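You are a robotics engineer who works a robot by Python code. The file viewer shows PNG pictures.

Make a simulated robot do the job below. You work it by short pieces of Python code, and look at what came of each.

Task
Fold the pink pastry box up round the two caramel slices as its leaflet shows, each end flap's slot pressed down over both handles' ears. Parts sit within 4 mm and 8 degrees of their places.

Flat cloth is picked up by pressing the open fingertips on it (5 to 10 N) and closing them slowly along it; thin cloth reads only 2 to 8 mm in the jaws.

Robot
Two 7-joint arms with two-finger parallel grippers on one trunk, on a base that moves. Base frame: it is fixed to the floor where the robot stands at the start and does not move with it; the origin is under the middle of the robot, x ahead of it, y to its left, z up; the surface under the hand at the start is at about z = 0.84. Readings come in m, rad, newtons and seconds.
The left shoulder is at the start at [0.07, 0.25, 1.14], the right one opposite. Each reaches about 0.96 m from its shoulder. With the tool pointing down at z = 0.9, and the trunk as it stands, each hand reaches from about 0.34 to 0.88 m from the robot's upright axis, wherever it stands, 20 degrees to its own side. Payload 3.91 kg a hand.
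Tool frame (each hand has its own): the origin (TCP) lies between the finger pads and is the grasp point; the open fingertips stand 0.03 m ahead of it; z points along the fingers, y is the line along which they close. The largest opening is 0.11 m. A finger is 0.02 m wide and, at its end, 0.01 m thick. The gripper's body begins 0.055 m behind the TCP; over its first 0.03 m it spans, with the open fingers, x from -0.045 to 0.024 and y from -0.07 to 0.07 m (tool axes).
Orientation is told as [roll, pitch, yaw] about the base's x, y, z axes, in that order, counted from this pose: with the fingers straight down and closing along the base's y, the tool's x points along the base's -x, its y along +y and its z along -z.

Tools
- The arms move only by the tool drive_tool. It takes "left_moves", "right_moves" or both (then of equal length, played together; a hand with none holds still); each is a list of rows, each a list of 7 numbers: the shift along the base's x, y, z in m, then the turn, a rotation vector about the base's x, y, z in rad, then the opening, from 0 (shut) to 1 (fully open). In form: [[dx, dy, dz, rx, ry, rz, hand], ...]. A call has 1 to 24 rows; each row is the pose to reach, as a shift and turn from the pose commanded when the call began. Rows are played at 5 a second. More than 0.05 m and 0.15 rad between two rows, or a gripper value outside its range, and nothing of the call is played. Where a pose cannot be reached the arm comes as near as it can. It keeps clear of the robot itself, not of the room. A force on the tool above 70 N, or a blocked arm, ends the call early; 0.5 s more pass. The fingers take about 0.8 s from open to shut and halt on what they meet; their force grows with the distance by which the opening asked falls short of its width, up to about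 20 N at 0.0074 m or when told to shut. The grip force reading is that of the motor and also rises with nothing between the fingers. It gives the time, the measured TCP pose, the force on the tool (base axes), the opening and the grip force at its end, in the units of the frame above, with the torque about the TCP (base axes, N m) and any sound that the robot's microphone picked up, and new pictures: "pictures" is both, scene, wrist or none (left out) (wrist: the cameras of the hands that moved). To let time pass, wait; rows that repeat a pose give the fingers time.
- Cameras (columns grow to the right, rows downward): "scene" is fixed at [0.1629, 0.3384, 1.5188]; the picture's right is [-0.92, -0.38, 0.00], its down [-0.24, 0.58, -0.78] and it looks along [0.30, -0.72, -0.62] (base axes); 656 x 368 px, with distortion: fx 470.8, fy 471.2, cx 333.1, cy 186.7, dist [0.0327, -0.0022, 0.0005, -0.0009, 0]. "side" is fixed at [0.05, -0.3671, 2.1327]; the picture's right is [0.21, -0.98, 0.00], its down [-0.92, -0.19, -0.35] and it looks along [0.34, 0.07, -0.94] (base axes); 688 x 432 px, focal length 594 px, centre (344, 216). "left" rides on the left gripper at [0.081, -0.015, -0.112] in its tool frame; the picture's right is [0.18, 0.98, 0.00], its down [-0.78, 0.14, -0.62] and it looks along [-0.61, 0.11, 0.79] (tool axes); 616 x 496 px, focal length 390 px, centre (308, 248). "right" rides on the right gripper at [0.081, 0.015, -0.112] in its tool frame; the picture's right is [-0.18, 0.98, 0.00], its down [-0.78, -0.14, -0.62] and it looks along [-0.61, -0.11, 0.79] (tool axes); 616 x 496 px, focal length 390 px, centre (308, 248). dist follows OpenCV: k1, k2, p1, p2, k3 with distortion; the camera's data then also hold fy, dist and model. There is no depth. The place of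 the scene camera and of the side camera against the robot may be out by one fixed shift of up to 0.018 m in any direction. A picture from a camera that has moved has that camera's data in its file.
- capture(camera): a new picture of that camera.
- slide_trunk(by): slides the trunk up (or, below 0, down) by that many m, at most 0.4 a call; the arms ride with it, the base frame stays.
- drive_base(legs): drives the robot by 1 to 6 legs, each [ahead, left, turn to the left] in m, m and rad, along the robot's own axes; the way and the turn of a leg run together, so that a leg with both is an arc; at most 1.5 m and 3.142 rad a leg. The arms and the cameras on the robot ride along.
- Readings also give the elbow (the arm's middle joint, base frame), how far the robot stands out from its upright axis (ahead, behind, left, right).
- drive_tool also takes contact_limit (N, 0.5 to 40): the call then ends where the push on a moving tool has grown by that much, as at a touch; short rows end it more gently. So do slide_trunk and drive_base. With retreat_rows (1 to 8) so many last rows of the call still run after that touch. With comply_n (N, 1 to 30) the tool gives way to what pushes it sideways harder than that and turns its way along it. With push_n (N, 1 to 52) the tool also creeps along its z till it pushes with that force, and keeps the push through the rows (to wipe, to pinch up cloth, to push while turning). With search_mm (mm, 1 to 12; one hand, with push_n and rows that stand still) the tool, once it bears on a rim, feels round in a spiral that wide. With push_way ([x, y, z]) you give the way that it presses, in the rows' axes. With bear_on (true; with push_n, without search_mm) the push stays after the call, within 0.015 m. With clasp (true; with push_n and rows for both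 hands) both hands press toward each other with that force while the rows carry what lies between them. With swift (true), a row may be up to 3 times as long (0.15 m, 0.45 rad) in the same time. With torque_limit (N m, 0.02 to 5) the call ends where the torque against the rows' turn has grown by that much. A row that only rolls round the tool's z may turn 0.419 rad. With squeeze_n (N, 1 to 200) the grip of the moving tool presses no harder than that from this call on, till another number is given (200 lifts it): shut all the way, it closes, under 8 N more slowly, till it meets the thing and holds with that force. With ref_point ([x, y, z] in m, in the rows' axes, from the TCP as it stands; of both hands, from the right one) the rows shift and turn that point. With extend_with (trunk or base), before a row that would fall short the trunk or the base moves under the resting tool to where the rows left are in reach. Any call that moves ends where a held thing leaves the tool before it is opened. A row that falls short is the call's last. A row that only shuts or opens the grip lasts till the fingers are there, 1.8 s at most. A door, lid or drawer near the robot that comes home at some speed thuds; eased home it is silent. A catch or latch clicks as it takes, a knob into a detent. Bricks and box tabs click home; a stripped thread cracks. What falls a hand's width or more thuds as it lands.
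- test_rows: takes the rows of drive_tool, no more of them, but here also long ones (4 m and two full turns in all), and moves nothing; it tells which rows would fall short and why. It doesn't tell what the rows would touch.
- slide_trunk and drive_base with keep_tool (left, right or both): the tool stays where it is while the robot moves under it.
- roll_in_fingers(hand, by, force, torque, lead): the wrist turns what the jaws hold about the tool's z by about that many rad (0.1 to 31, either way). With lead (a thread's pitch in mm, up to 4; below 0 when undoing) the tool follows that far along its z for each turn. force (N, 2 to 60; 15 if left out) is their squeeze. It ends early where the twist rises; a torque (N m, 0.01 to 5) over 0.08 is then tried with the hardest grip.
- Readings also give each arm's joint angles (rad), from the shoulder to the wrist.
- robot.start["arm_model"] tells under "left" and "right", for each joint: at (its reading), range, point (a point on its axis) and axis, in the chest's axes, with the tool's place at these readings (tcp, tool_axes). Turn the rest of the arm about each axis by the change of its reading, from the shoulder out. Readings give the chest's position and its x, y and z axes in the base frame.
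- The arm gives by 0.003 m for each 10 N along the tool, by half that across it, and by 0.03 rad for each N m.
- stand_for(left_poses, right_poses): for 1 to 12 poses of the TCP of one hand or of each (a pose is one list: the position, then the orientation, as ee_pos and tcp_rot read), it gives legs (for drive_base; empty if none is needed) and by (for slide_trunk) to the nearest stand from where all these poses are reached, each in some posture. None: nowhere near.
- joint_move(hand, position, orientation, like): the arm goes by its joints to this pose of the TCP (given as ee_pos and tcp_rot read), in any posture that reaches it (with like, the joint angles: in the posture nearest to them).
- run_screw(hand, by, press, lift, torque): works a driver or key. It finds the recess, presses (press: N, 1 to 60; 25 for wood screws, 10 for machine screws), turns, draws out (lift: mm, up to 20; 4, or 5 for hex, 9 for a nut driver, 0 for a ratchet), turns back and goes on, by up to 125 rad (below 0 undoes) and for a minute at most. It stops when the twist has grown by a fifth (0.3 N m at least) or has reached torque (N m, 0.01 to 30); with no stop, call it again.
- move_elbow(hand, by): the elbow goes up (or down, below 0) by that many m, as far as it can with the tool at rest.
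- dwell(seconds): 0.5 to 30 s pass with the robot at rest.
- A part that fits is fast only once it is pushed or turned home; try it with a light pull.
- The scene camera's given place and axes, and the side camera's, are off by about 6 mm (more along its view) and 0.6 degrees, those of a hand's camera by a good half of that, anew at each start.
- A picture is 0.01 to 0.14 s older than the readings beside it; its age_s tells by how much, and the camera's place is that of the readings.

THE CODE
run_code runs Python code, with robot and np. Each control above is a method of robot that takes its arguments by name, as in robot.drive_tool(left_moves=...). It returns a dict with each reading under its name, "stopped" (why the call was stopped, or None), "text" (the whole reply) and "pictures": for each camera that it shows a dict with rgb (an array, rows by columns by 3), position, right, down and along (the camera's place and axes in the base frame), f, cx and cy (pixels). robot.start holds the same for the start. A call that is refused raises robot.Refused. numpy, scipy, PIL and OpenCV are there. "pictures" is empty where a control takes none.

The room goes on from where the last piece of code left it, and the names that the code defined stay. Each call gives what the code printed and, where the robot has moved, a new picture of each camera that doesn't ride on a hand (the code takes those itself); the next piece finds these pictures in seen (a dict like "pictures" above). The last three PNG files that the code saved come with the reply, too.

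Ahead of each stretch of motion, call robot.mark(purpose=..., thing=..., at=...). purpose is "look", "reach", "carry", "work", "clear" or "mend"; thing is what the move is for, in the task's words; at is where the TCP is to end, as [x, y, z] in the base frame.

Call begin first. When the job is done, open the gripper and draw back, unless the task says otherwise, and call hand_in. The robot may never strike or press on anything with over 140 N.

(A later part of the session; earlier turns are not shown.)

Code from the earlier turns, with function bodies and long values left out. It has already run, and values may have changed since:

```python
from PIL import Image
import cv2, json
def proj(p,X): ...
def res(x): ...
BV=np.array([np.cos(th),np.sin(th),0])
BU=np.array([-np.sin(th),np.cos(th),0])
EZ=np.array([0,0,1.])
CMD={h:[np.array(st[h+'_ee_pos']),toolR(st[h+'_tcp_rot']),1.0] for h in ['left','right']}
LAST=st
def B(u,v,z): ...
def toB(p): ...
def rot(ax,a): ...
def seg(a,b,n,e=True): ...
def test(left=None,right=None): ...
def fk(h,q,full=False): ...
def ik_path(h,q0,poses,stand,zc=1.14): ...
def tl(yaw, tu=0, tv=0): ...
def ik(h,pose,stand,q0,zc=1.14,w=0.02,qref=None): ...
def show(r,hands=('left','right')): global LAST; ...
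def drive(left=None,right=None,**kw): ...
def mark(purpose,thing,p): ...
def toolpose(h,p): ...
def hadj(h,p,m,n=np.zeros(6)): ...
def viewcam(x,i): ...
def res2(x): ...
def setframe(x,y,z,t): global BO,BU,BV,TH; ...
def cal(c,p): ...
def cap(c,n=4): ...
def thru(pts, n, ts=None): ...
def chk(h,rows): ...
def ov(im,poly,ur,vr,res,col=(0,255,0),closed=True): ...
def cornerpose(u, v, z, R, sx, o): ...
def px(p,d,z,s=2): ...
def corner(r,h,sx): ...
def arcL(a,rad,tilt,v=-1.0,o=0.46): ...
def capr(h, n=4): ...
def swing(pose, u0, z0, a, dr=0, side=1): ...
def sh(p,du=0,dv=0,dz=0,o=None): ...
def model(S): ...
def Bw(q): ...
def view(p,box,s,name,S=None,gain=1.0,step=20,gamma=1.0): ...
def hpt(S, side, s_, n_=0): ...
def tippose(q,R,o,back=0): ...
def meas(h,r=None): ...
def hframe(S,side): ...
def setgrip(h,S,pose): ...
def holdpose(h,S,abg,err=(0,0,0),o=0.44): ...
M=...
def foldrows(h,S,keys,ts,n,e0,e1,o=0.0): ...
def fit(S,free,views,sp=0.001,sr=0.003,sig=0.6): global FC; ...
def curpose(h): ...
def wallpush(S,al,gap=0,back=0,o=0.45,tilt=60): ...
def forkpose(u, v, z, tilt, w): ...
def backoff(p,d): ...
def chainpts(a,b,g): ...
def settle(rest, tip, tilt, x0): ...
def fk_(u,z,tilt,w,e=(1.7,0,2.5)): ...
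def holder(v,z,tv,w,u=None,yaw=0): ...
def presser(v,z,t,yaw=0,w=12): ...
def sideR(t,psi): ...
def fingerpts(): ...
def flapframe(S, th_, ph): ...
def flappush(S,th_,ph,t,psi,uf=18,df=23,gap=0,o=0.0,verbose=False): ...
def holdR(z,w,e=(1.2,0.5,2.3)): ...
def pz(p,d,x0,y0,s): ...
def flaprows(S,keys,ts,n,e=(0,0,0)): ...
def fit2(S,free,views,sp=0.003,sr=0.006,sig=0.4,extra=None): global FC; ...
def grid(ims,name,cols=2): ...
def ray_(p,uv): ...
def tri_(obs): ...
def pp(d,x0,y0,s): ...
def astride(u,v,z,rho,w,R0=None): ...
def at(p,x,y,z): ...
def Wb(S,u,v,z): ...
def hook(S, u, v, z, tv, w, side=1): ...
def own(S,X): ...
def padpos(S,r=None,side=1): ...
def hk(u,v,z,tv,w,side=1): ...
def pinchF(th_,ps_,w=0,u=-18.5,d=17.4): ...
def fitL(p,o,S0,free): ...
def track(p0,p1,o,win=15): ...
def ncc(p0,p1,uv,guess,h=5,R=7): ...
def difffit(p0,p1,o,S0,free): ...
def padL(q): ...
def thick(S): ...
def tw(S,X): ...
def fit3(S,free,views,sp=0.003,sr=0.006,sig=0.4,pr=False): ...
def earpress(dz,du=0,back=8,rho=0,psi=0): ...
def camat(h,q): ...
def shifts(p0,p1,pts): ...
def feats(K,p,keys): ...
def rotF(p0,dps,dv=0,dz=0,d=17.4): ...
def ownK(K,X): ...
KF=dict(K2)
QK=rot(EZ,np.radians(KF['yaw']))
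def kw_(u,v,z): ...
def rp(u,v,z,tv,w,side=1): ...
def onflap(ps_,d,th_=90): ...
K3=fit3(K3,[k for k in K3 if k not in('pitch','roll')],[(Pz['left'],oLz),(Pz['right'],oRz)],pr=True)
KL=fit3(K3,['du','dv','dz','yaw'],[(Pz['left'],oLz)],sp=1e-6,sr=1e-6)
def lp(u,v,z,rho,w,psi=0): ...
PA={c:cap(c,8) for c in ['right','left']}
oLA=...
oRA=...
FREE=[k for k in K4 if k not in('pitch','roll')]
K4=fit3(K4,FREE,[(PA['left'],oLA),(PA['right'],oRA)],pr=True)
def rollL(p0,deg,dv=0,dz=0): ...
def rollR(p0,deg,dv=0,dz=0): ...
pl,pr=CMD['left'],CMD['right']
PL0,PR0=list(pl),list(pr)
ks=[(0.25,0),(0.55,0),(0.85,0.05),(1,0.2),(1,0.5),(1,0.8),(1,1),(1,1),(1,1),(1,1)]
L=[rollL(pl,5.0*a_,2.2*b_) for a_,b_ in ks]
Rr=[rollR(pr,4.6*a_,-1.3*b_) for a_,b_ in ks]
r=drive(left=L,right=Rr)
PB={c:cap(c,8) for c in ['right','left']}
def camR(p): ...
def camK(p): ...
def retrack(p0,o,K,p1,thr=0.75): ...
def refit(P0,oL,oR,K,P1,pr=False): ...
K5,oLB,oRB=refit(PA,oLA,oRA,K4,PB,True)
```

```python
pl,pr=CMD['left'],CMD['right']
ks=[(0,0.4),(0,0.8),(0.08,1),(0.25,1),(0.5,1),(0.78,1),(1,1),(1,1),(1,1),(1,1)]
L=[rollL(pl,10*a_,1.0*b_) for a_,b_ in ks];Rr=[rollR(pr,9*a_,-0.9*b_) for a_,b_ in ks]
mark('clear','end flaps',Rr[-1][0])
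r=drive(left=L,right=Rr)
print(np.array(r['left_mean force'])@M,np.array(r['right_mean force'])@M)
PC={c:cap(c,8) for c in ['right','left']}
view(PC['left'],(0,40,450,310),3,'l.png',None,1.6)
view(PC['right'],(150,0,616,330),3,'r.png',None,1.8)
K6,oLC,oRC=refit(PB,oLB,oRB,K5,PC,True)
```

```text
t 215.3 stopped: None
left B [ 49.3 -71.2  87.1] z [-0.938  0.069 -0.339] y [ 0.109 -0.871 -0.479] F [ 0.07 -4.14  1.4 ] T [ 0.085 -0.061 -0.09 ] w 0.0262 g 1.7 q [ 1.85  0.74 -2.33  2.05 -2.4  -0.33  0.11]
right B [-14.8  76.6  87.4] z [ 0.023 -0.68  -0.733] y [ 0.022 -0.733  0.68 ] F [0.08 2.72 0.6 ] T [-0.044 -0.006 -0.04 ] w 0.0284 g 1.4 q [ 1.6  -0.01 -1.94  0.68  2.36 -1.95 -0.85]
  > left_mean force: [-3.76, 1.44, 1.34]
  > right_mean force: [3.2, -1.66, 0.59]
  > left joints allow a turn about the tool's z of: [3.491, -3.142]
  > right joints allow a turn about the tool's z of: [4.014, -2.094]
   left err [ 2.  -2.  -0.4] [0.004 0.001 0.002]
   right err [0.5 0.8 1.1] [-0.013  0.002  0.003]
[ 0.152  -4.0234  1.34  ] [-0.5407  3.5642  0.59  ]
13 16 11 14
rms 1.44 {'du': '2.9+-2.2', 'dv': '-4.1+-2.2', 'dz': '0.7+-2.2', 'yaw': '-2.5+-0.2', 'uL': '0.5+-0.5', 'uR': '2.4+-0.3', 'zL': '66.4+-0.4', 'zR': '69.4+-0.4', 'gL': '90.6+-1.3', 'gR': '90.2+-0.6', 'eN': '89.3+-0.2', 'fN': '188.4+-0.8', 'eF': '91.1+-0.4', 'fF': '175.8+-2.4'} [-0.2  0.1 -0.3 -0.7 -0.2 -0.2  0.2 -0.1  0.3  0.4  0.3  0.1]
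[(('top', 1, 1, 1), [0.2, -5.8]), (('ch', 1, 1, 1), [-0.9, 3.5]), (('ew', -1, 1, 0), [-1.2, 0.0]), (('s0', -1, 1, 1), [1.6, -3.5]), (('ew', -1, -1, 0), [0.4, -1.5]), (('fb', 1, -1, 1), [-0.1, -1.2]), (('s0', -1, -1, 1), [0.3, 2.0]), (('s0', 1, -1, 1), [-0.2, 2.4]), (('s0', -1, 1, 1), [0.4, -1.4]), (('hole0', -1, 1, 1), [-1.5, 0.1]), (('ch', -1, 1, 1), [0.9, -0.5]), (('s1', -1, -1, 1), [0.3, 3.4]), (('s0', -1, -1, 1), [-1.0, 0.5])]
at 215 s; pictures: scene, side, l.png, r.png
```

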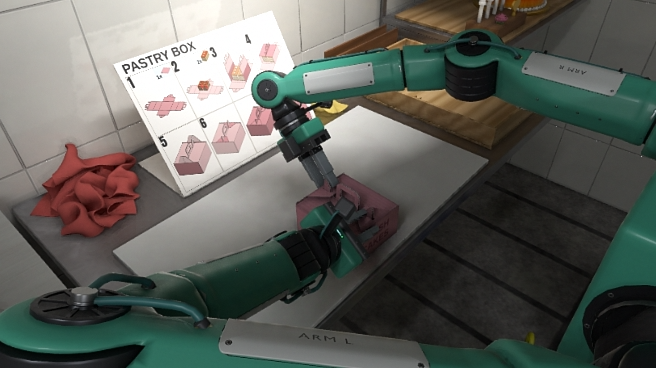

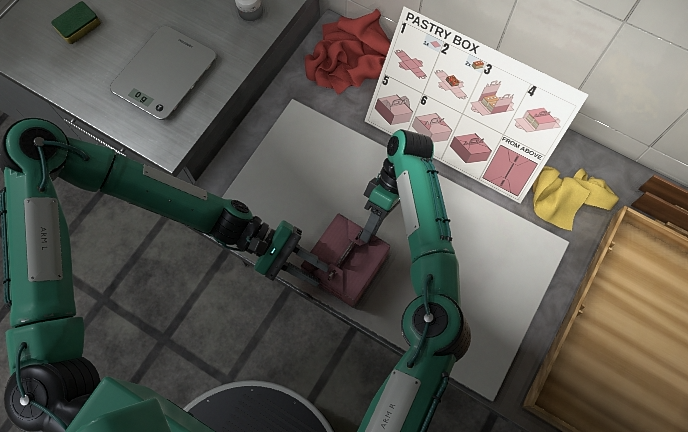

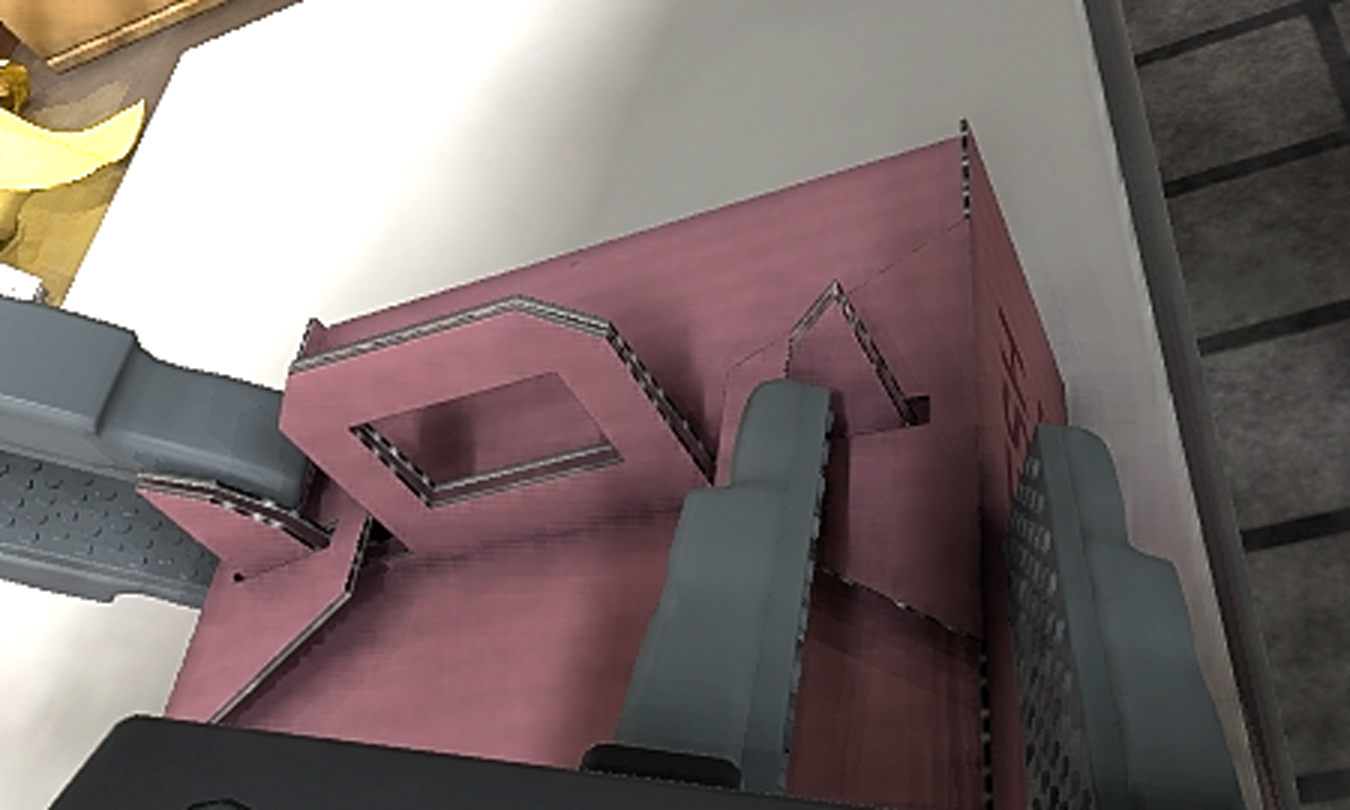

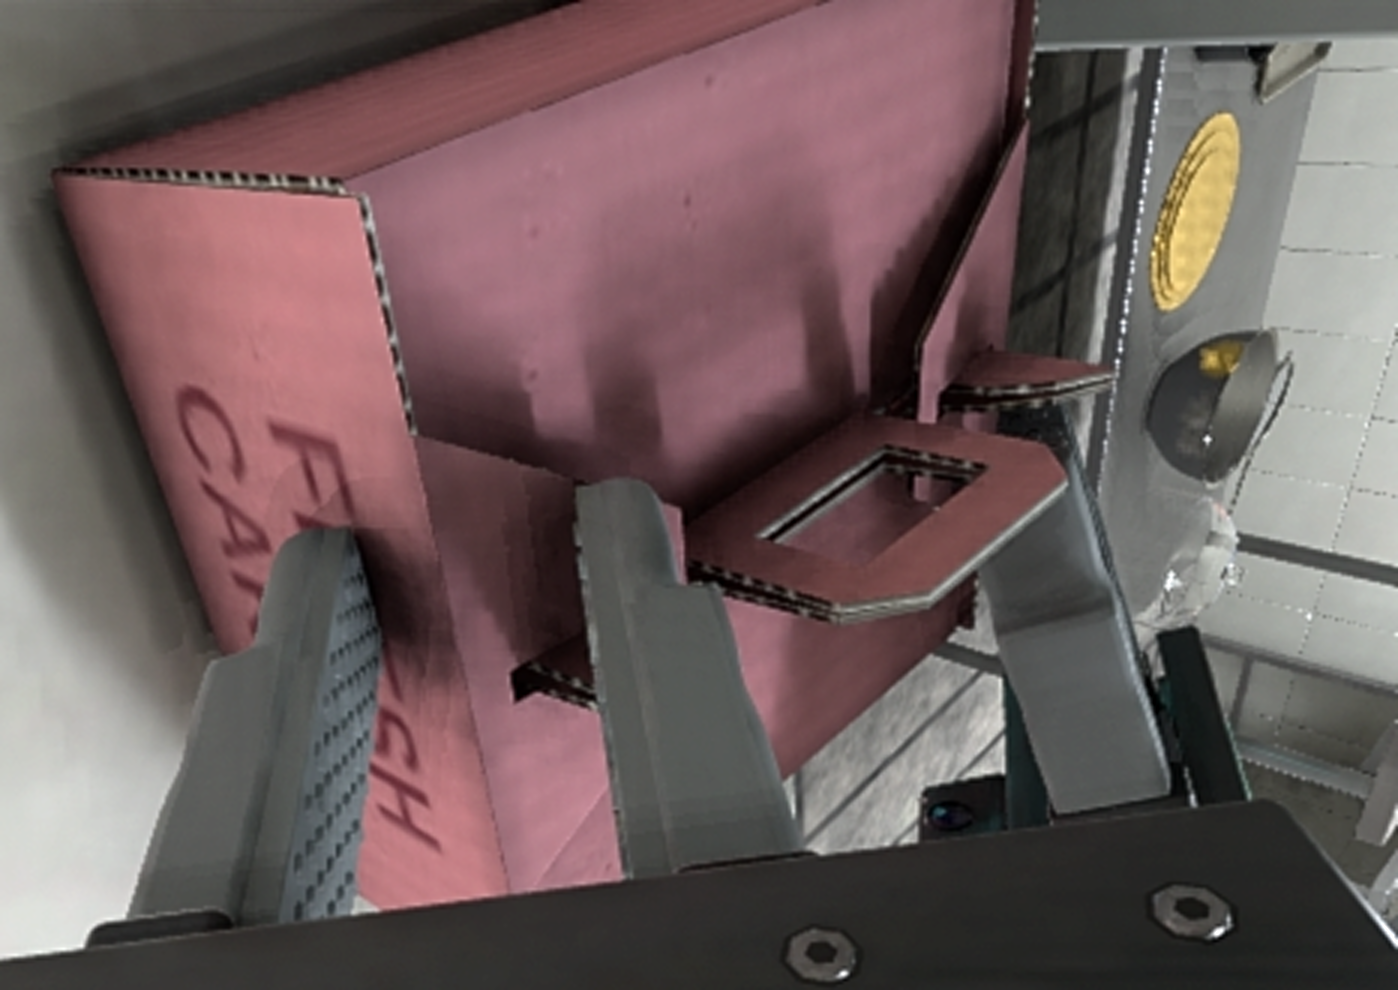

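```python
oLC=pp({('top',1,1,1):(291,379),('top',1,-1,1):(514,312),('ch',1,-1,1):(603,338),('ch',1,1,1):(279,428),('hole0',1,1,1):(428,508),('hole0',1,-1,1):(625,460),('hroot',1,1,1):(412,553),('ear',1,1,1):(134,492),('ear',1,-1,1):(833,293),('w',-1,1,1):(327,327),('ew',-1,1,0):(312,318),('ft',1,1,1):(346,591),('ft',-1,1,1):(368,516),('s1',1,1,1):(327,549),('s1',-1,1,1):(336,527),('s0',1,1,1):(234,581),('w',-1,-1,1):(961,137),('ew',-1,-1,0):(964,120),('fb',-1,-1,1):(968,219),('fb',1,-1,1):(982,639),('ft',-1,-1,1):(728,371),('s0',-1,-1,1):(930,395),('s0',1,-1,1):(931,423)},0,40,3)
oRC=pp({('ew',-1,1,0):(364,196),('w',-1,1,1):(343,179),('b',-1,1,1):(55,173),('fb',-1,1,1):(412,435),('ft',-1,1,1):(681,512),('s0',-1,1,1):(510,672),('s0',1,1,1):(514,702),('hole0',-1,1,1):(755,539),('hole0',-1,-1,1):(884,448),('ch',-1,-1,1):(1044,447),('top',-1,-1,1):(1066,482),('top',-1,1,1):(929,596),('ch',-1,1,1):(835,607),('ft',-1,-1,1):(921,345),('ft',1,-1,1):(915,500),('fb',-1,-1,1):(1028,119),('s1',-1,-1,1):(943,386),('s0',-1,-1,1):(991,345),('ear',-1,-1,1):(1113,370)},150,0,3)
K6=fit3(K5,FREE,[(PC['left'],oLC),(PC['right'],oRC)],pr=True)
```

```text
rms 2.43 {'du': '3.0+-2.1', 'dv': '-5.1+-2.2', 'dz': '-1.3+-2.2', 'yaw': '-2.7+-0.3', 'uL': '1.3+-0.3', 'uR': '2.0+-0.2', 'zL': '69.0+-0.3', 'zR': '69.2+-0.2', 'gL': '94.7+-0.5', 'gR': '90.2+-0.3', 'eN': '89.6+-0.2', 'fN': '172.8+-0.3', 'eF': '90.4+-0.2', 'fF': '170.9+-0.4'} [-0.4 -0.1  0.2  1.7 -0.9 -1.   0.4  0.1 -0.2 -0.2  0.9  0.7]
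[(('top', 1, 1, 1), [-2.7, -0.8]), (('top', 1, -1, 1), [-0.1, -1.0]), (('ch', 1, -1, 1), [1.1, 1.2]), (('ch', 1, 1, 1), [0.4, 1.2]), (('hroot', 1, 1, 1), [1.4, 0.2]), (('ear', 1, 1, 1), [-0.2, -1.7]), (('ear', 1, -1, 1), [-1.2, 1.6]), (('w', -1, 1, 1), [1.2, 0.8]), (('ew', -1, 1, 0), [-1.2, 0.4]), (('ft', 1, 1, 1), [-2.1, 1.0]), (('ft', -1, 1, 1), [3.8, -20.0]), (('s1', -1, 1, 1), [0.3, -2.2]), (('s0', 1, 1, 1), [-1.0, 1.9]), (('fb', 1, -1, 1), [1.3, -0.1]), (('w', -1, 1, 1), [-2.1, -0.1]), (('b', -1, 1, 1), [0.9, -2.1]), (('fb', -1, 1, 1), [1.0, 0.5]), (('hole0', -1, 1, 1), [-1.2, 0.1]), (('ch', -1, -1, 1), [-1.8, 0.2]), (('ft', -1, -1, 1), [1.1, 0.3]), (('ft', 1, -1, 1), [0.0, -1.0]), (('s1', -1, -1, 1), [-2.3, 3.0]), (('ear', -1, -1, 1), [0.4, 1.0])]
at 215 s; pictures: none, as the robot has not moved
```

```python
def widen(q,dw,s):
    # open by dw mm, keeping the pad on side s (tool y sign) where it is
    return [q[0]-s*q[1][:,1]*dw/2000,q[1],q[2]+dw/110]
pl,pr=CMD['left'],CMD['right']
eL,eR=rollL(PL0,5.3,2.0),rollR(PR0,4.3,-1.0)
fL,fR=widen(sh(eL,0,-0.8,0),4.5,-1),widen(sh(eR,0,0.5,0),4.5,1)
L=seg(pl,eL,6)+[fL]*6;Rr=seg(pr,eR,6)+[fR]*6
mark('work','end flaps',fR[0])
r=drive(left=L,right=Rr)
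print(np.array(r['left_mean force'])@M,np.array(r['right_mean force'])@M)
PD={c:cap(c,8) for c in ['right','left']}
view(PD['left'],(0,40,450,310),3,'l.png',None,1.6)
view(PD['right'],(150,0,616,330),3,'r.png',None,1.8)
K7,oLD,oRD=refit(PA,oLA,oRA,K4,PD,True)
```

```text
t 217.8 stopped: None
left B [ 50.4 -72.7  85.4] z [-0.938  0.074 -0.339] y [ 0.048 -0.94  -0.339] F [-0.16  0.16  0.6 ] T [-0.041  0.003 -0.02 ] w 0.0306 g 0.2 q [ 1.87  0.74 -2.35  2.06 -2.35 -0.33  0.23]
right B [-14.7  74.   85.7] z [ 0.021 -0.558 -0.829] y [ 0.031 -0.829  0.559] F [-0.6  -0.22  2.2 ] T [ 0.073 -0.004 -0.01 ] w 0.0323 g 0.8 q [ 1.68  0.06 -1.97  0.88  2.33 -1.76 -0.79]
  > left_mean force: [-0.1, -0.2, 0.63]
  > right_mean force: [0.12, -0.58, 2.68]
  > left joints allow a turn about the tool's z of: [3.665, -2.967]
  > right joints allow a turn about the tool's z of: [4.014, -2.269]
   left err [ 2.3 -1.8 -0.2] [0.001 0.001 0.006]
   right err [ 0.5 -0.1 -0.6] [-0.006 -0.    -0.002]
[-0.2216 -0.0302  0.63  ] [-0.5104  0.3004  2.68  ]
13 24 12 17
rms 1.60 {'du': '3.5+-2.2', 'dv': '-4.2+-2.2', 'dz': '-2.1+-2.4', 'yaw': '-2.8+-0.3', 'uL': '1.3+-0.5', 'uR': '1.4+-0.4', 'zL': '66.3+-0.6', 'zR': '67.1+-0.5', 'gL': '93.2+-0.6', 'gR': '90.5+-0.5', 'eN': '87.6+-0.5', 'fN': '184.2+-0.5', 'eF': '88.5+-0.4', 'fF': '183.5+-0.6'} [-0.3  0.2  0.6  1.7 -0.3 -0.4  0.3 -0.2 -0.6 -0.1 -0.3  0.3]
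[(('ch', 1, 1, 1), [-0.2, 1.6]), (('w', -1, 1, 1), [1.7, 0.5]), (('ew', -1, 1, 0), [-2.3, -0.1]), (('ft', 1, 1, 1), [-1.5, 0.6]), (('s0', -1, 1, 1), [1.2, -1.6]), (('ft', -1, -1, 1), [-1.3, 0.5]), (('s0', 1, -1, 1), [7.0, -0.4]), (('s0', -1, 1, 1), [0.4, -1.3]), (('hole0', -1, 1, 1), [-1.0, -0.2]), (('top', -1, -1, 1), [1.0, -0.5]), (('s1', -1, -1, 1), [-0.1, 6.9]), (('s0', -1, -1, 1), [-0.5, -1.3])]
at 218 s; pictures: scene, side, l.png, r.png
```

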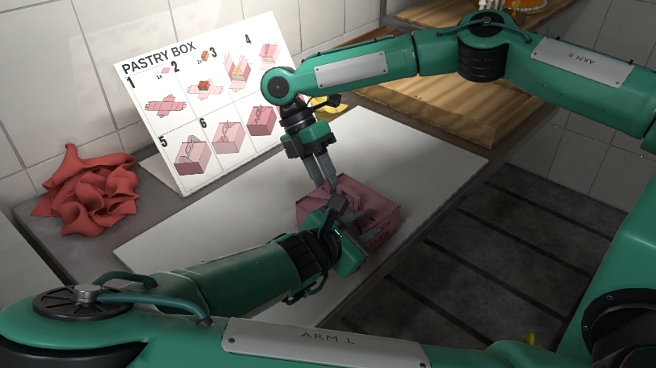

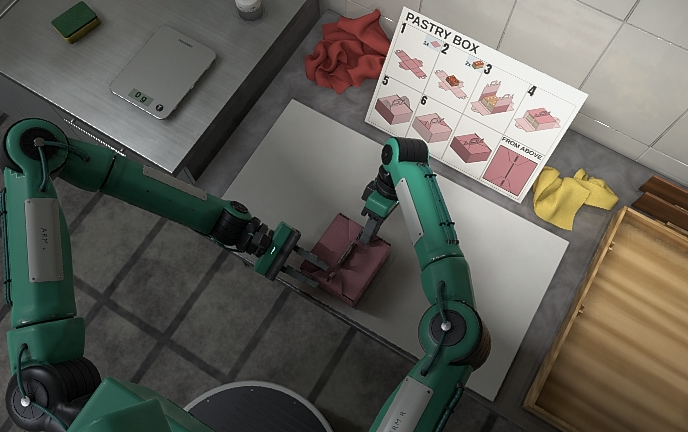

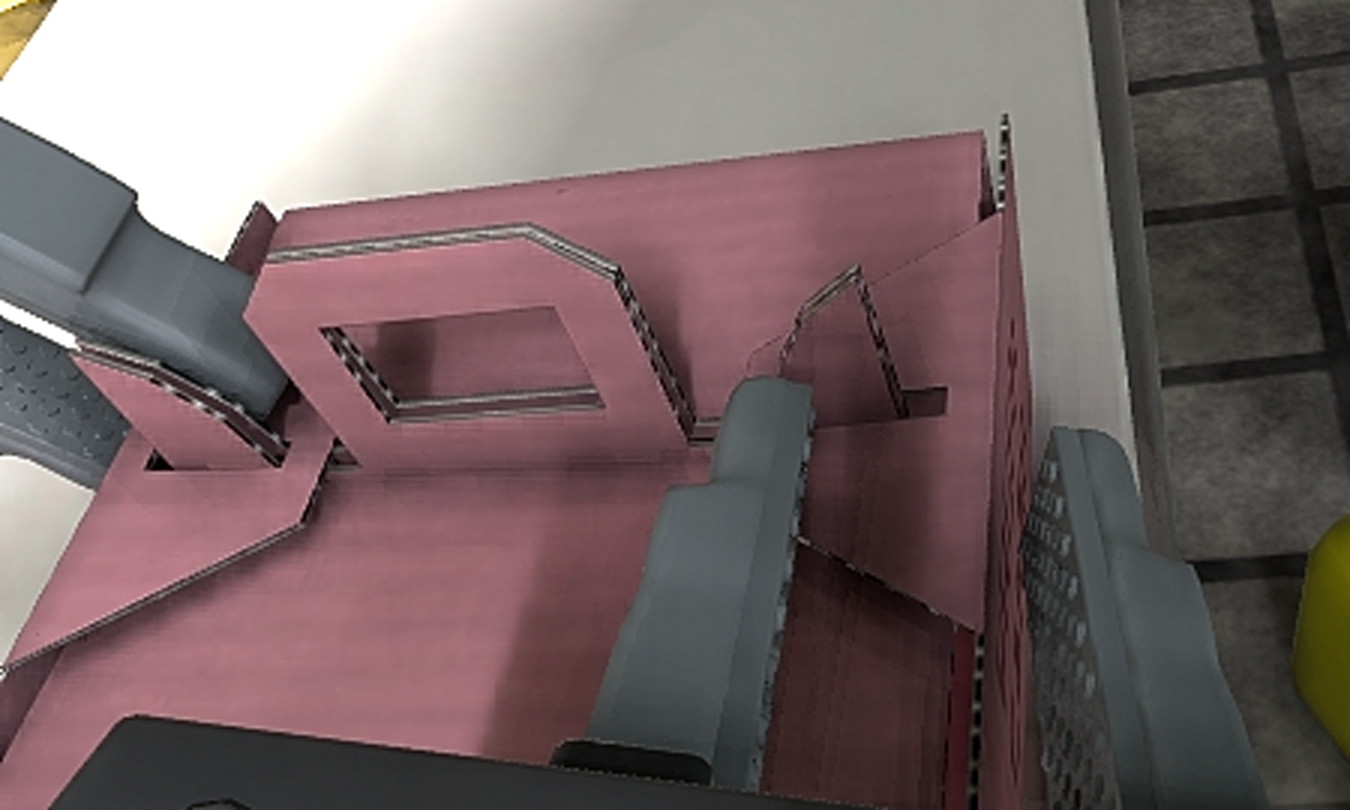

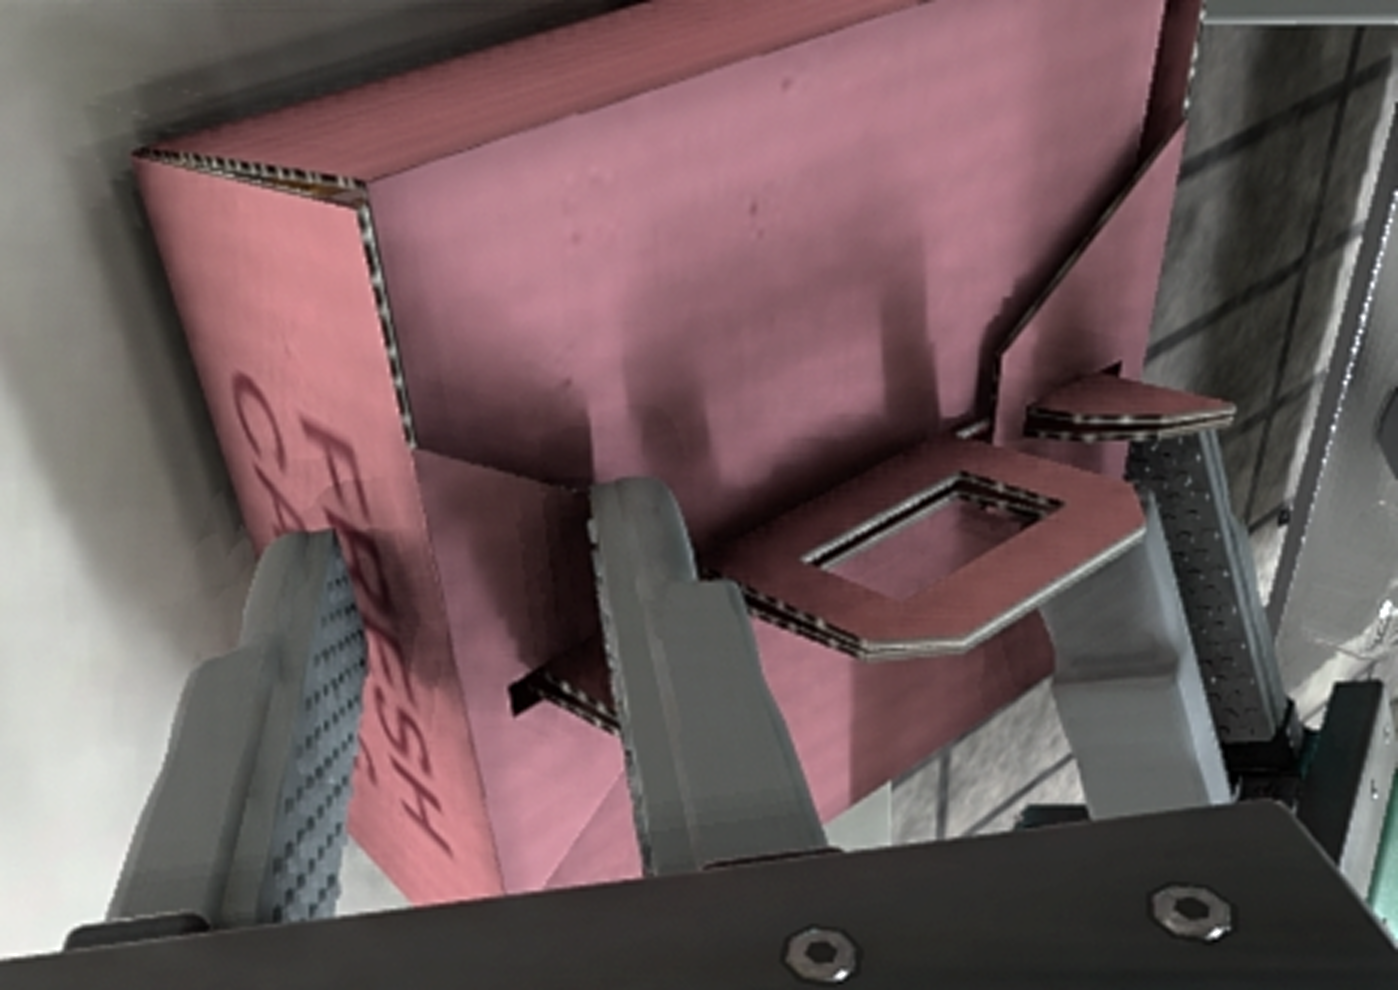

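```python
PE={c:cap(c) for c in ('left','right','scene','side')}
view(PE['left'],(0,40,450,310),3,'l.png',None,1.6)
view(PE['right'],(150,0,616,330),3,'r.png',None,1.8)
q=proj(PE['scene'],np.array([B(0,0,60)]))[0];print(q)
x,y=int(q[0]),int(q[1])
view(PE['scene'],(max(0,x-110),max(0,y-100),x+110,min(368,y+70)),5,'s.png',None,1.3)
print(robot.start['text'] if 'text' in robot.start else '')
```

```text
[346.5039 205.864 ]
time: 0.0
left_ee_pos: [0.4985, -0.0522, 1.1736]
left_tcp_rot: [0.003, 0.0, 0.0]
left_contact_force: [0.7, -0.2, 0.0]
left_wrist_torque: [-0.04, -0.01, 0.0]
left_grip_width: 0.1101
left_finger_force: 0.0
left_joint angles: [1.785, 0.155, -1.23, 1.597, -1.337, 1.93, -1.621]
left_elbow: [0.4586, 0.2918, 1.2309]
right_ee_pos: [0.4352, -0.4585, 1.1923]
right_tcp_rot: [0.002, 0.001, 0.0]
right_contact_force: [0.7, 0.2, 0.1]
right_wrist_torque: [-0.01, -0.02, 0.02]
right_grip_width: 0.1103
right_finger_force: 0.1
right_joint angles: [-0.007, 2.084, 0.309, 1.895, 2.15, -1.658, 0.435]
right_elbow: [0.0912, -0.5947, 1.3437]
trunk travel left (down, up): [-0.575, 0.365]
robot x, y, heading: [-0.0031, 0.0, -0.005]
stands out: [0.547, 0.29, 0.362, 0.683]
chest position: [0.0037, -0.0025, 1.14]
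chest axes: [[1.0, 0.0, -0.0032], [0.0, 1.0, 0.0017], [0.0032, -0.0017, 1.0]]
at 218 s; pictures: l.png, r.png, s.png
```

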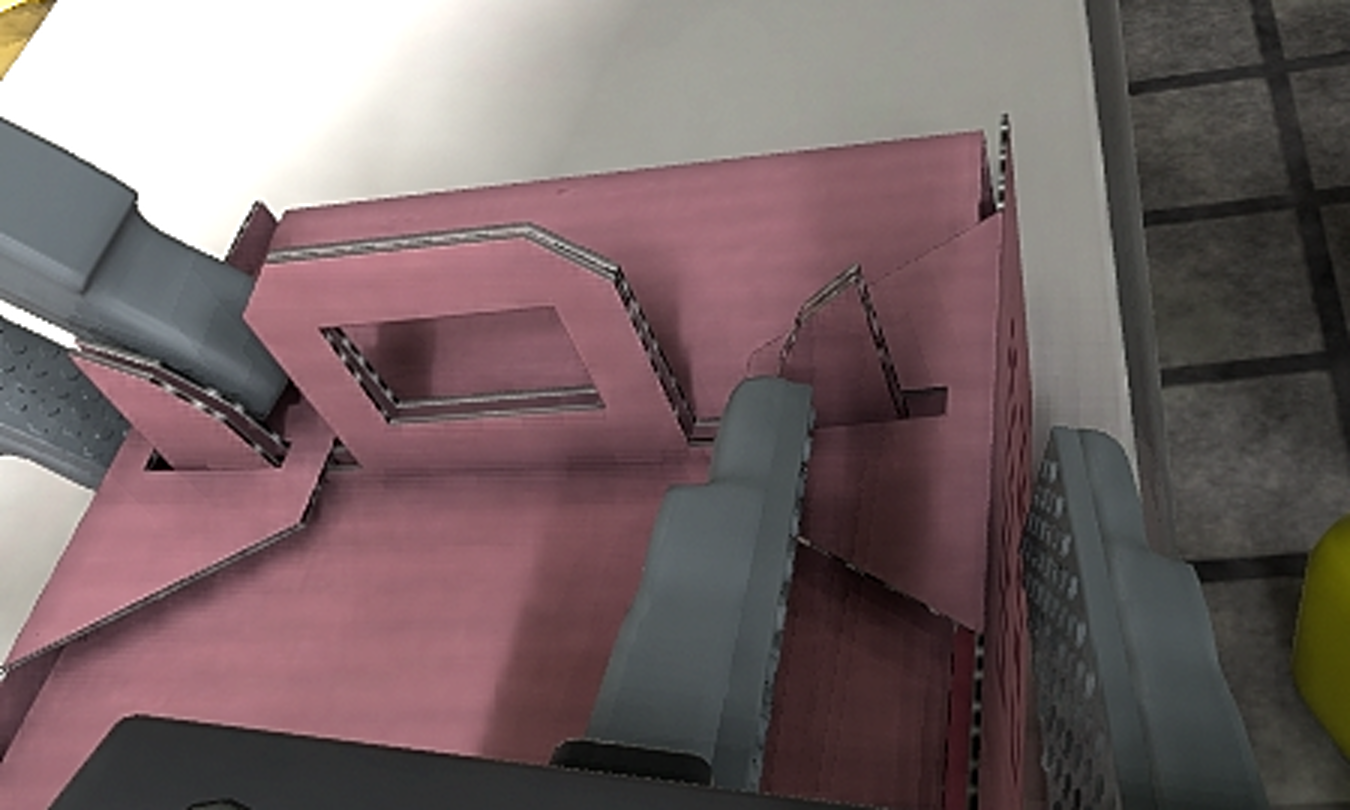

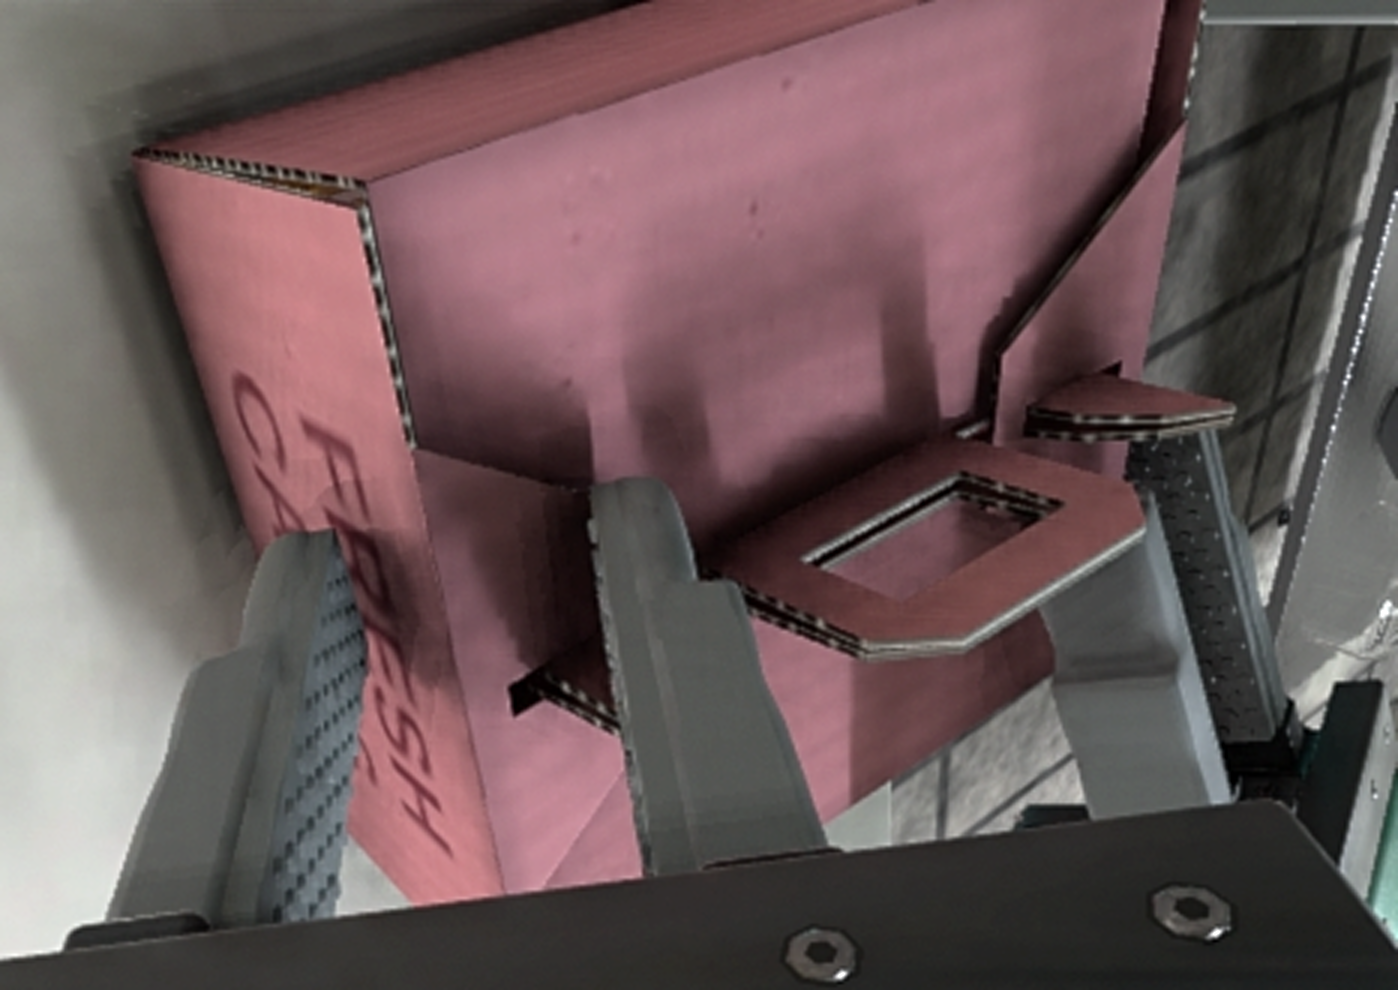

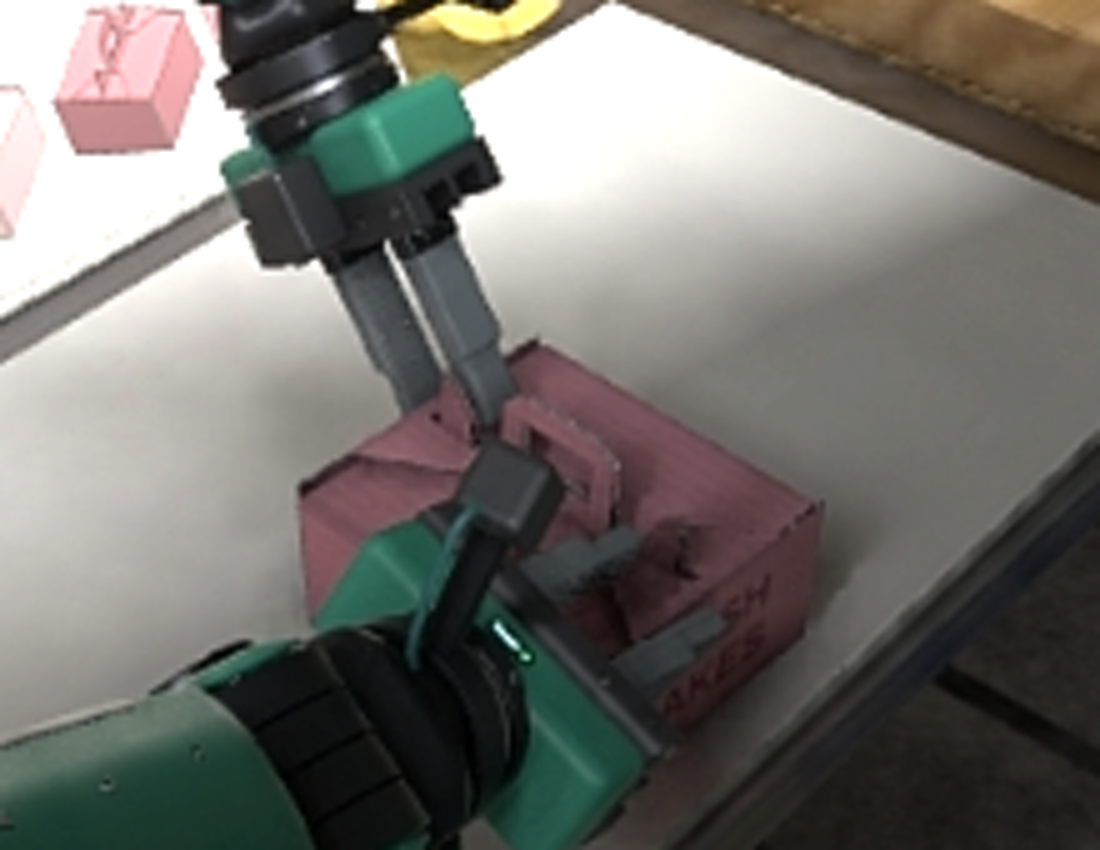

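```python
import os,glob
print(sorted(glob.glob('*.png')))
pics={}
for k,v in list(globals().items()):
    if isinstance(v,dict):
        if 'rgb' in v and 'position' in v: pics[k]=v
        else:
            for kk,vv in v.items():
                if isinstance(vv,dict) and 'rgb' in vv and 'position' in vv: pics[k+'.'+str(kk)]=vv
L=B(0,400,0)
res=[]
for k,p in pics.items():
    try:
        d=(L-p['position'])@np.array(p['along'])
        q=proj(p,np.array([L]))[0]
        if d>0 and 0<q[0]<p['rgb'].shape[1] and 0<q[1]<p['rgb'].shape[0]: res.append((round(float(d/p['f']*1000),2),k,q.round()))
    except Exception as e: pass
res.sort(key=lambda a:a[0]);print(len(pics));print(res[:25])
Image.fromarray(cv2.resize(PE['scene']['rgb'].astype(np.uint8),None,fx=2,fy=2,interpolation=cv2.INTER_CUBIC)).save('s.png')
Image.fromarray(cv2.resize(PE['side']['rgb'].astype(np.uint8),None,fx=2,fy=2,interpolation=cv2.INTER_CUBIC)).save('d.png')
```

```text
['a.png', 'b.png', 'c.png', 'l.png', 'left.png', 'r.png', 'right.png', 's.png']
Traceback (most recent call last):
  File "code132", line 8, in <module>
    for kk,vv in v.items():
                 ~~~~~~~^^
RuntimeError: dictionary changed size during iteration
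at 218 s; pictures: none, as the robot has not moved
```

```python
def allpics():
    out={}
    for k,v in list(globals().items()):
        if isinstance(v,dict) and k not in('pics',):
            if 'rgb' in v and 'position' in v: out[k]=v
            else:
                for kk,vv in list(v.items()):
                    if isinstance(vv,dict) and 'rgb' in vv and 'position' in vv: out[k+'.'+str(kk)]=vv
    return out
AP=allpics()
def best(Lp):
    res=[]
    for k,p in AP.items():
        try:
            d=(Lp-p['position'])@np.array(p['along'])
            q=proj(p,np.array([Lp]))[0]
            if d>0 and 0<q[0]<p['rgb'].shape[1] and 0<q[1]<p['rgb'].shape[0]: res.append((round(float(d/p['f']*1000),2),k,q.round()))
        except Exception as e: pass
    res.sort(key=lambda a:a[0]);return res
res=best(B(0,400,0));print(len(AP));print(res[:25])
Image.fromarray(cv2.resize(PE['scene']['rgb'].astype(np.uint8),None,fx=2,fy=2,interpolation=cv2.INTER_CUBIC)).save('s.png')
Image.fromarray(cv2.resize(PE['side']['rgb'].astype(np.uint8),None,fx=2,fy=2,interpolation=cv2.INTER_CUBIC)).save('d.png')
```

```text
200
[(0.84, 'P4.right', array([528., 455.])), (0.84, 'v.P4.right', array([528., 455.])), (0.93, 'Pq.right', array([  9., 154.])), (0.93, 'Pp.right', array([ 10., 153.])), (0.93, 'v.Pq.right', array([  9., 154.])), (0.93, 'v.Pp.right', array([ 10., 153.])), (0.94, 'P4.left', array([ 56., 488.])), (0.94, 'v.P4.left', array([ 56., 488.])), (0.98, 'P3.right', array([498., 387.])), (0.98, 'v.P3.right', array([498., 387.])), (0.98, 'v.Px.right', array([ 44., 138.])), (0.98, 'Px.right', array([ 44., 138.])), (1.08, 'P3.left', array([ 91., 417.])), (1.08, 'v.P3.left', array([ 91., 417.])), (1.18, 'Pe.right', array([364., 462.])), (1.18, 'Pg.right', array([364., 461.])), (1.18, 'Ph.right',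 array([364., 462.])), (1.18, 'Pj.right', array([364., 461.])), (1.18, 'v.Pe.right', array([364., 462.])), (1.18, 'v.Pg.right', array([364., 461.])), (1.18, 'v.Ph.right', array([364., 462.])), (1.18, 'v.Pj.right', array([364., 461.])), (1.19, 'Pf.right', array([364., 461.])), (1.19, 'Pi.right', array([364., 457.])), (1.19, 'Pk.right', array([364., 456.]))]
at 218 s; pictures: s.png, d.png
```

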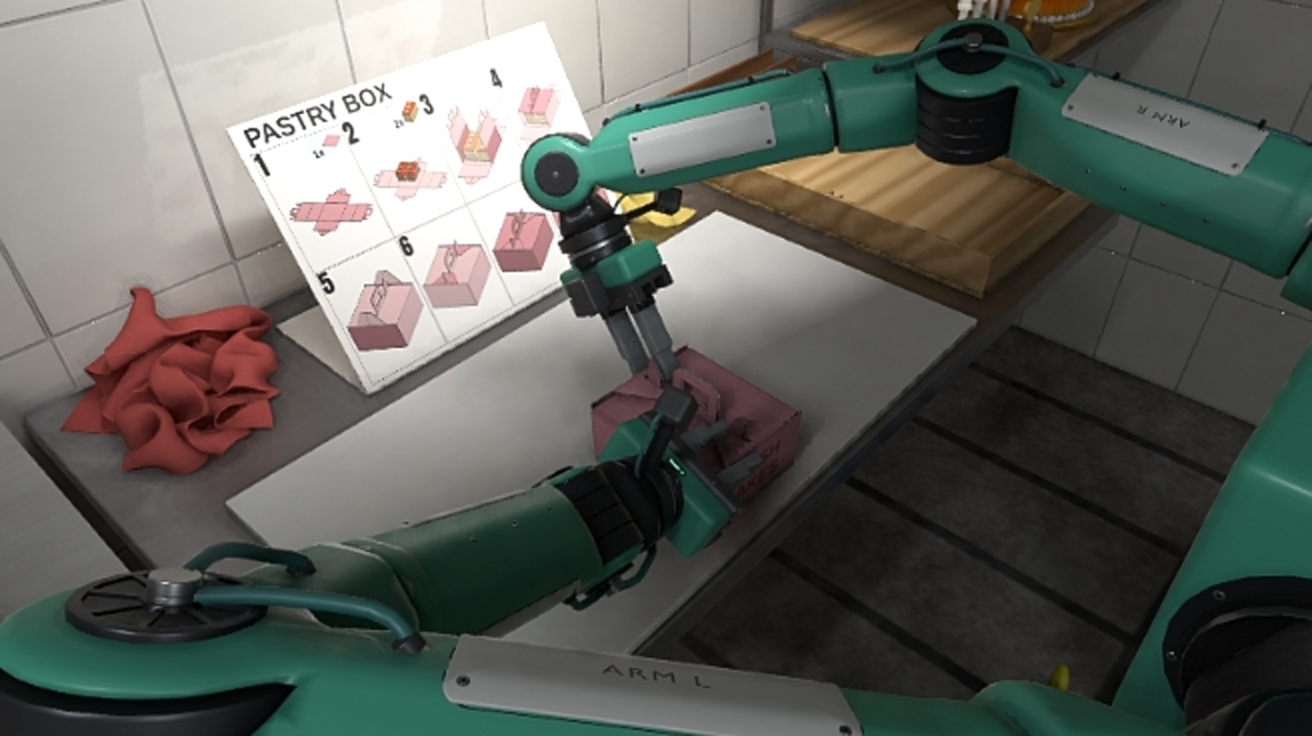

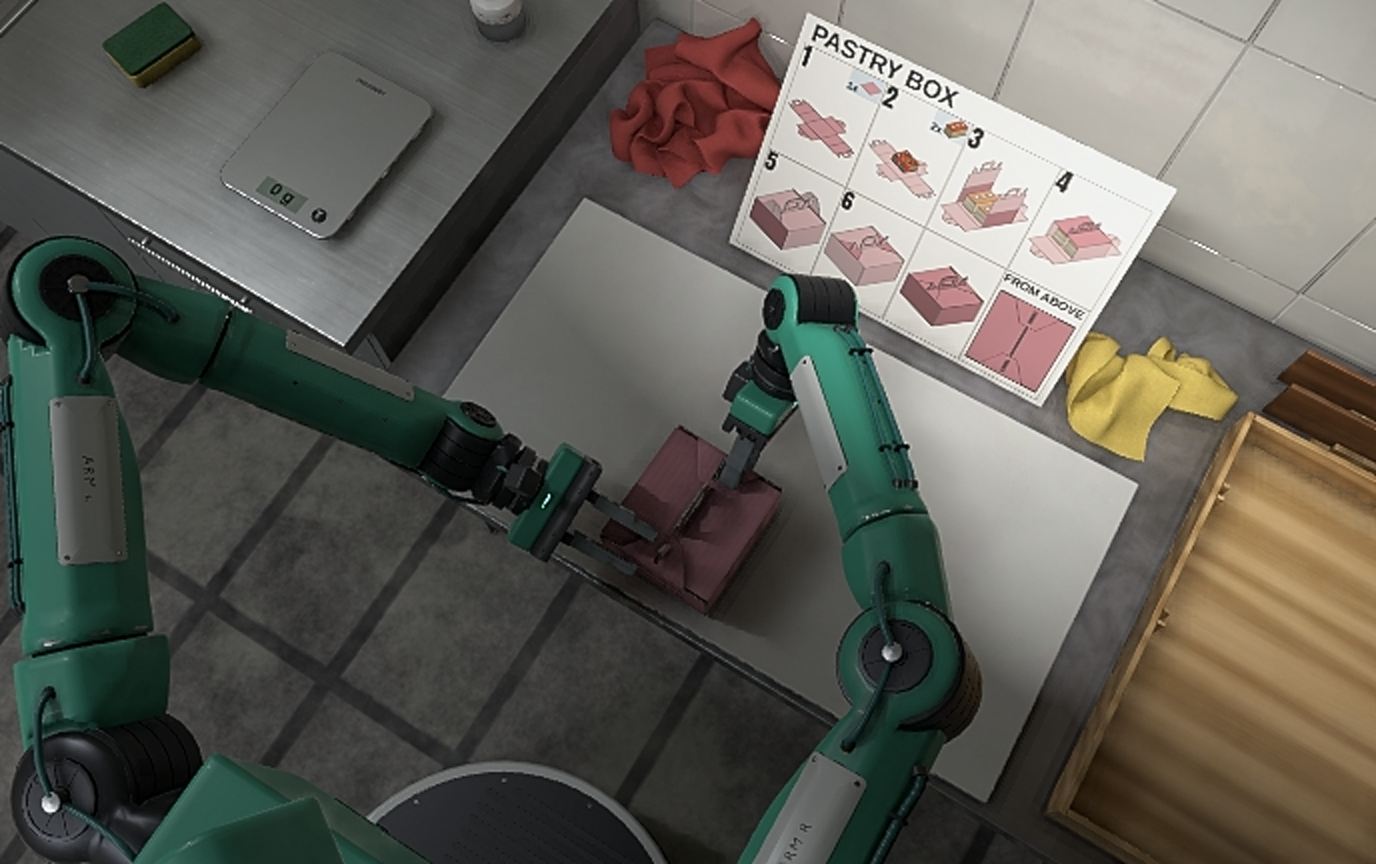

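```python
print(list(robot.start.keys()));print(list(LAST.keys()));print(LAST['text'])
print(K7)
for nm in ('PL0','PR0'):
    p=globals()[nm];print(nm,toB(p[0]).round(1),(p[1].T@np.c_[BU,BV,EZ]).round(3),p[2]*110)
for h in CMD: print(h,toB(CMD[h][0]).round(1),(CMD[h][1].T@np.c_[BU,BV,EZ]).round(3),CMD[h][2]*110)
```

```text
['stopped', 'text', 'time', 'left_ee_pos', 'left_tcp_rot', 'left_contact_force', 'left_wrist_torque', 'left_grip_width', 'left_finger_force', 'left_joint angles', 'left_elbow', 'right_ee_pos', 'right_tcp_rot', 'right_contact_force', 'right_wrist_torque', 'right_grip_width', 'right_finger_force', 'right_joint angles', 'right_elbow', 'trunk travel left (down, up)', 'robot x, y, heading', 'stands out', 'chest position', 'chest axes', 'pictures', 'arm_model']
['stopped', 'text', 'time', 'left_ee_pos', 'left_tcp_rot', 'left_contact_force', 'left_mean force', 'left_wrist_torque', 'left_grip_width', 'left_finger_force', 'left_joint angles', 'left_elbow', 'right_ee_pos', 'right_tcp_rot', 'right_contact_force', 'right_mean force', 'right_wrist_torque', 'right_grip_width', 'right_finger_force', 'right_joint angles', 'right_elbow', "left joints allow a turn about the tool's z of", "right joints allow a turn about the tool's z of", 'trunk travel left (down, up)', 'robot x, y, heading', 'stands out', 'chest position', 'chest axes', 'pictures']
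time: 217.8
left_ee_pos: [0.3475, -0.2164, 0.9385]
left_tcp_rot: [-0.785, 1.071, 0.472]
left_contact_force: [0.1, -0.2, 0.6]
left_mean force: [-0.1, -0.2, 0.63]
left_wrist_torque: [-0.01, -0.04, -0.02]
left_grip_width: 0.0306
left_finger_force: 0.2
left_joint angles: [1.871, 0.735, -2.354, 2.061, -2.349, -0.333, 0.229]
left_elbow: [0.3739, 0.2617, 1.2198]
right_ee_pos: [0.4654, -0.3253, 0.9388]
right_tcp_rot: [0.593, 0.0, 1.206]
right_contact_force: [-0.4, -0.5, 2.2]
right_mean force: [0.12, -0.58, 2.68]
right_wrist_torque: [0.02, 0.07, -0.01]
right_grip_width: 0.0323
right_finger_force: 0.8
right_joint angles: [1.681, 0.059, -1.974, 0.878, 2.332, -1.765, -0.789]
right_elbow: [0.2202, -0.4961, 1.1789]
left joints allow a turn about the tool's z of: [3.665, -2.967]
right joints allow a turn about the tool's z of: [4.014, -2.269]
trunk travel left (down, up): [-0.578, 0.362]
robot x, y, heading: [-0.1372, -0.1041, -0.333]
stands out: [0.817, 0.29, 0.592, 0.341]
chest position: [-0.1345, -0.1016, 1.1419]
chest axes: [[0.9457, -0.3251, -0.0042], [0.3251, 0.9457, -0.0009], [0.0043, -0.0005, 1.0]]
{'du': np.float64(3.463730024195218), 'dv': np.float64(-4.20085379798507), 'dz': np.float64(-2.0719456422242164), 'yaw': np.float64(-2.8268964466782123), 'pitch': 0, 'roll': 0, 'uL': np.float64(1.3017619484614038), 'uR': np.float64(1.4221478236878948), 'zL': np.float64(66.34492499739024), 'zR': np.float64(67.11249906945169), 'gL': np.float64(93.1800807545988), 'gR': np.float64(90.50411594568212), 'eN': np.float64(87.57524504278665), 'fN': np.float64(184.1735145238845), 'eF': np.float64(88.51140003169549), 'fF': np.float64(183.5260957157741)}
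PL0 [ 48.4 -68.7  85.5] [[-0.344 -0.248  0.905]
 [ 0.022 -0.966 -0.257]
 [-0.939  0.069 -0.338]] 26.0
PR0 [-15.1  70.3  87.8] [[-0.999 -0.035  0.   ]
 [ 0.03  -0.865  0.5  ]
 [ 0.017 -0.5   -0.866]] 27.999999999999996
left [ 48.1 -70.8  85.5] [[-0.341 -0.337  0.878]
 [ 0.053 -0.939 -0.339]
 [-0.939  0.069 -0.338]] 30.5
right [-15.3  74.2  86.3] [[-0.999 -0.035  0.   ]
 [ 0.029 -0.826  0.564]
 [ 0.02  -0.563 -0.826]] 32.49999999999999
at 218 s; pictures: none, as the robot has not moved
```

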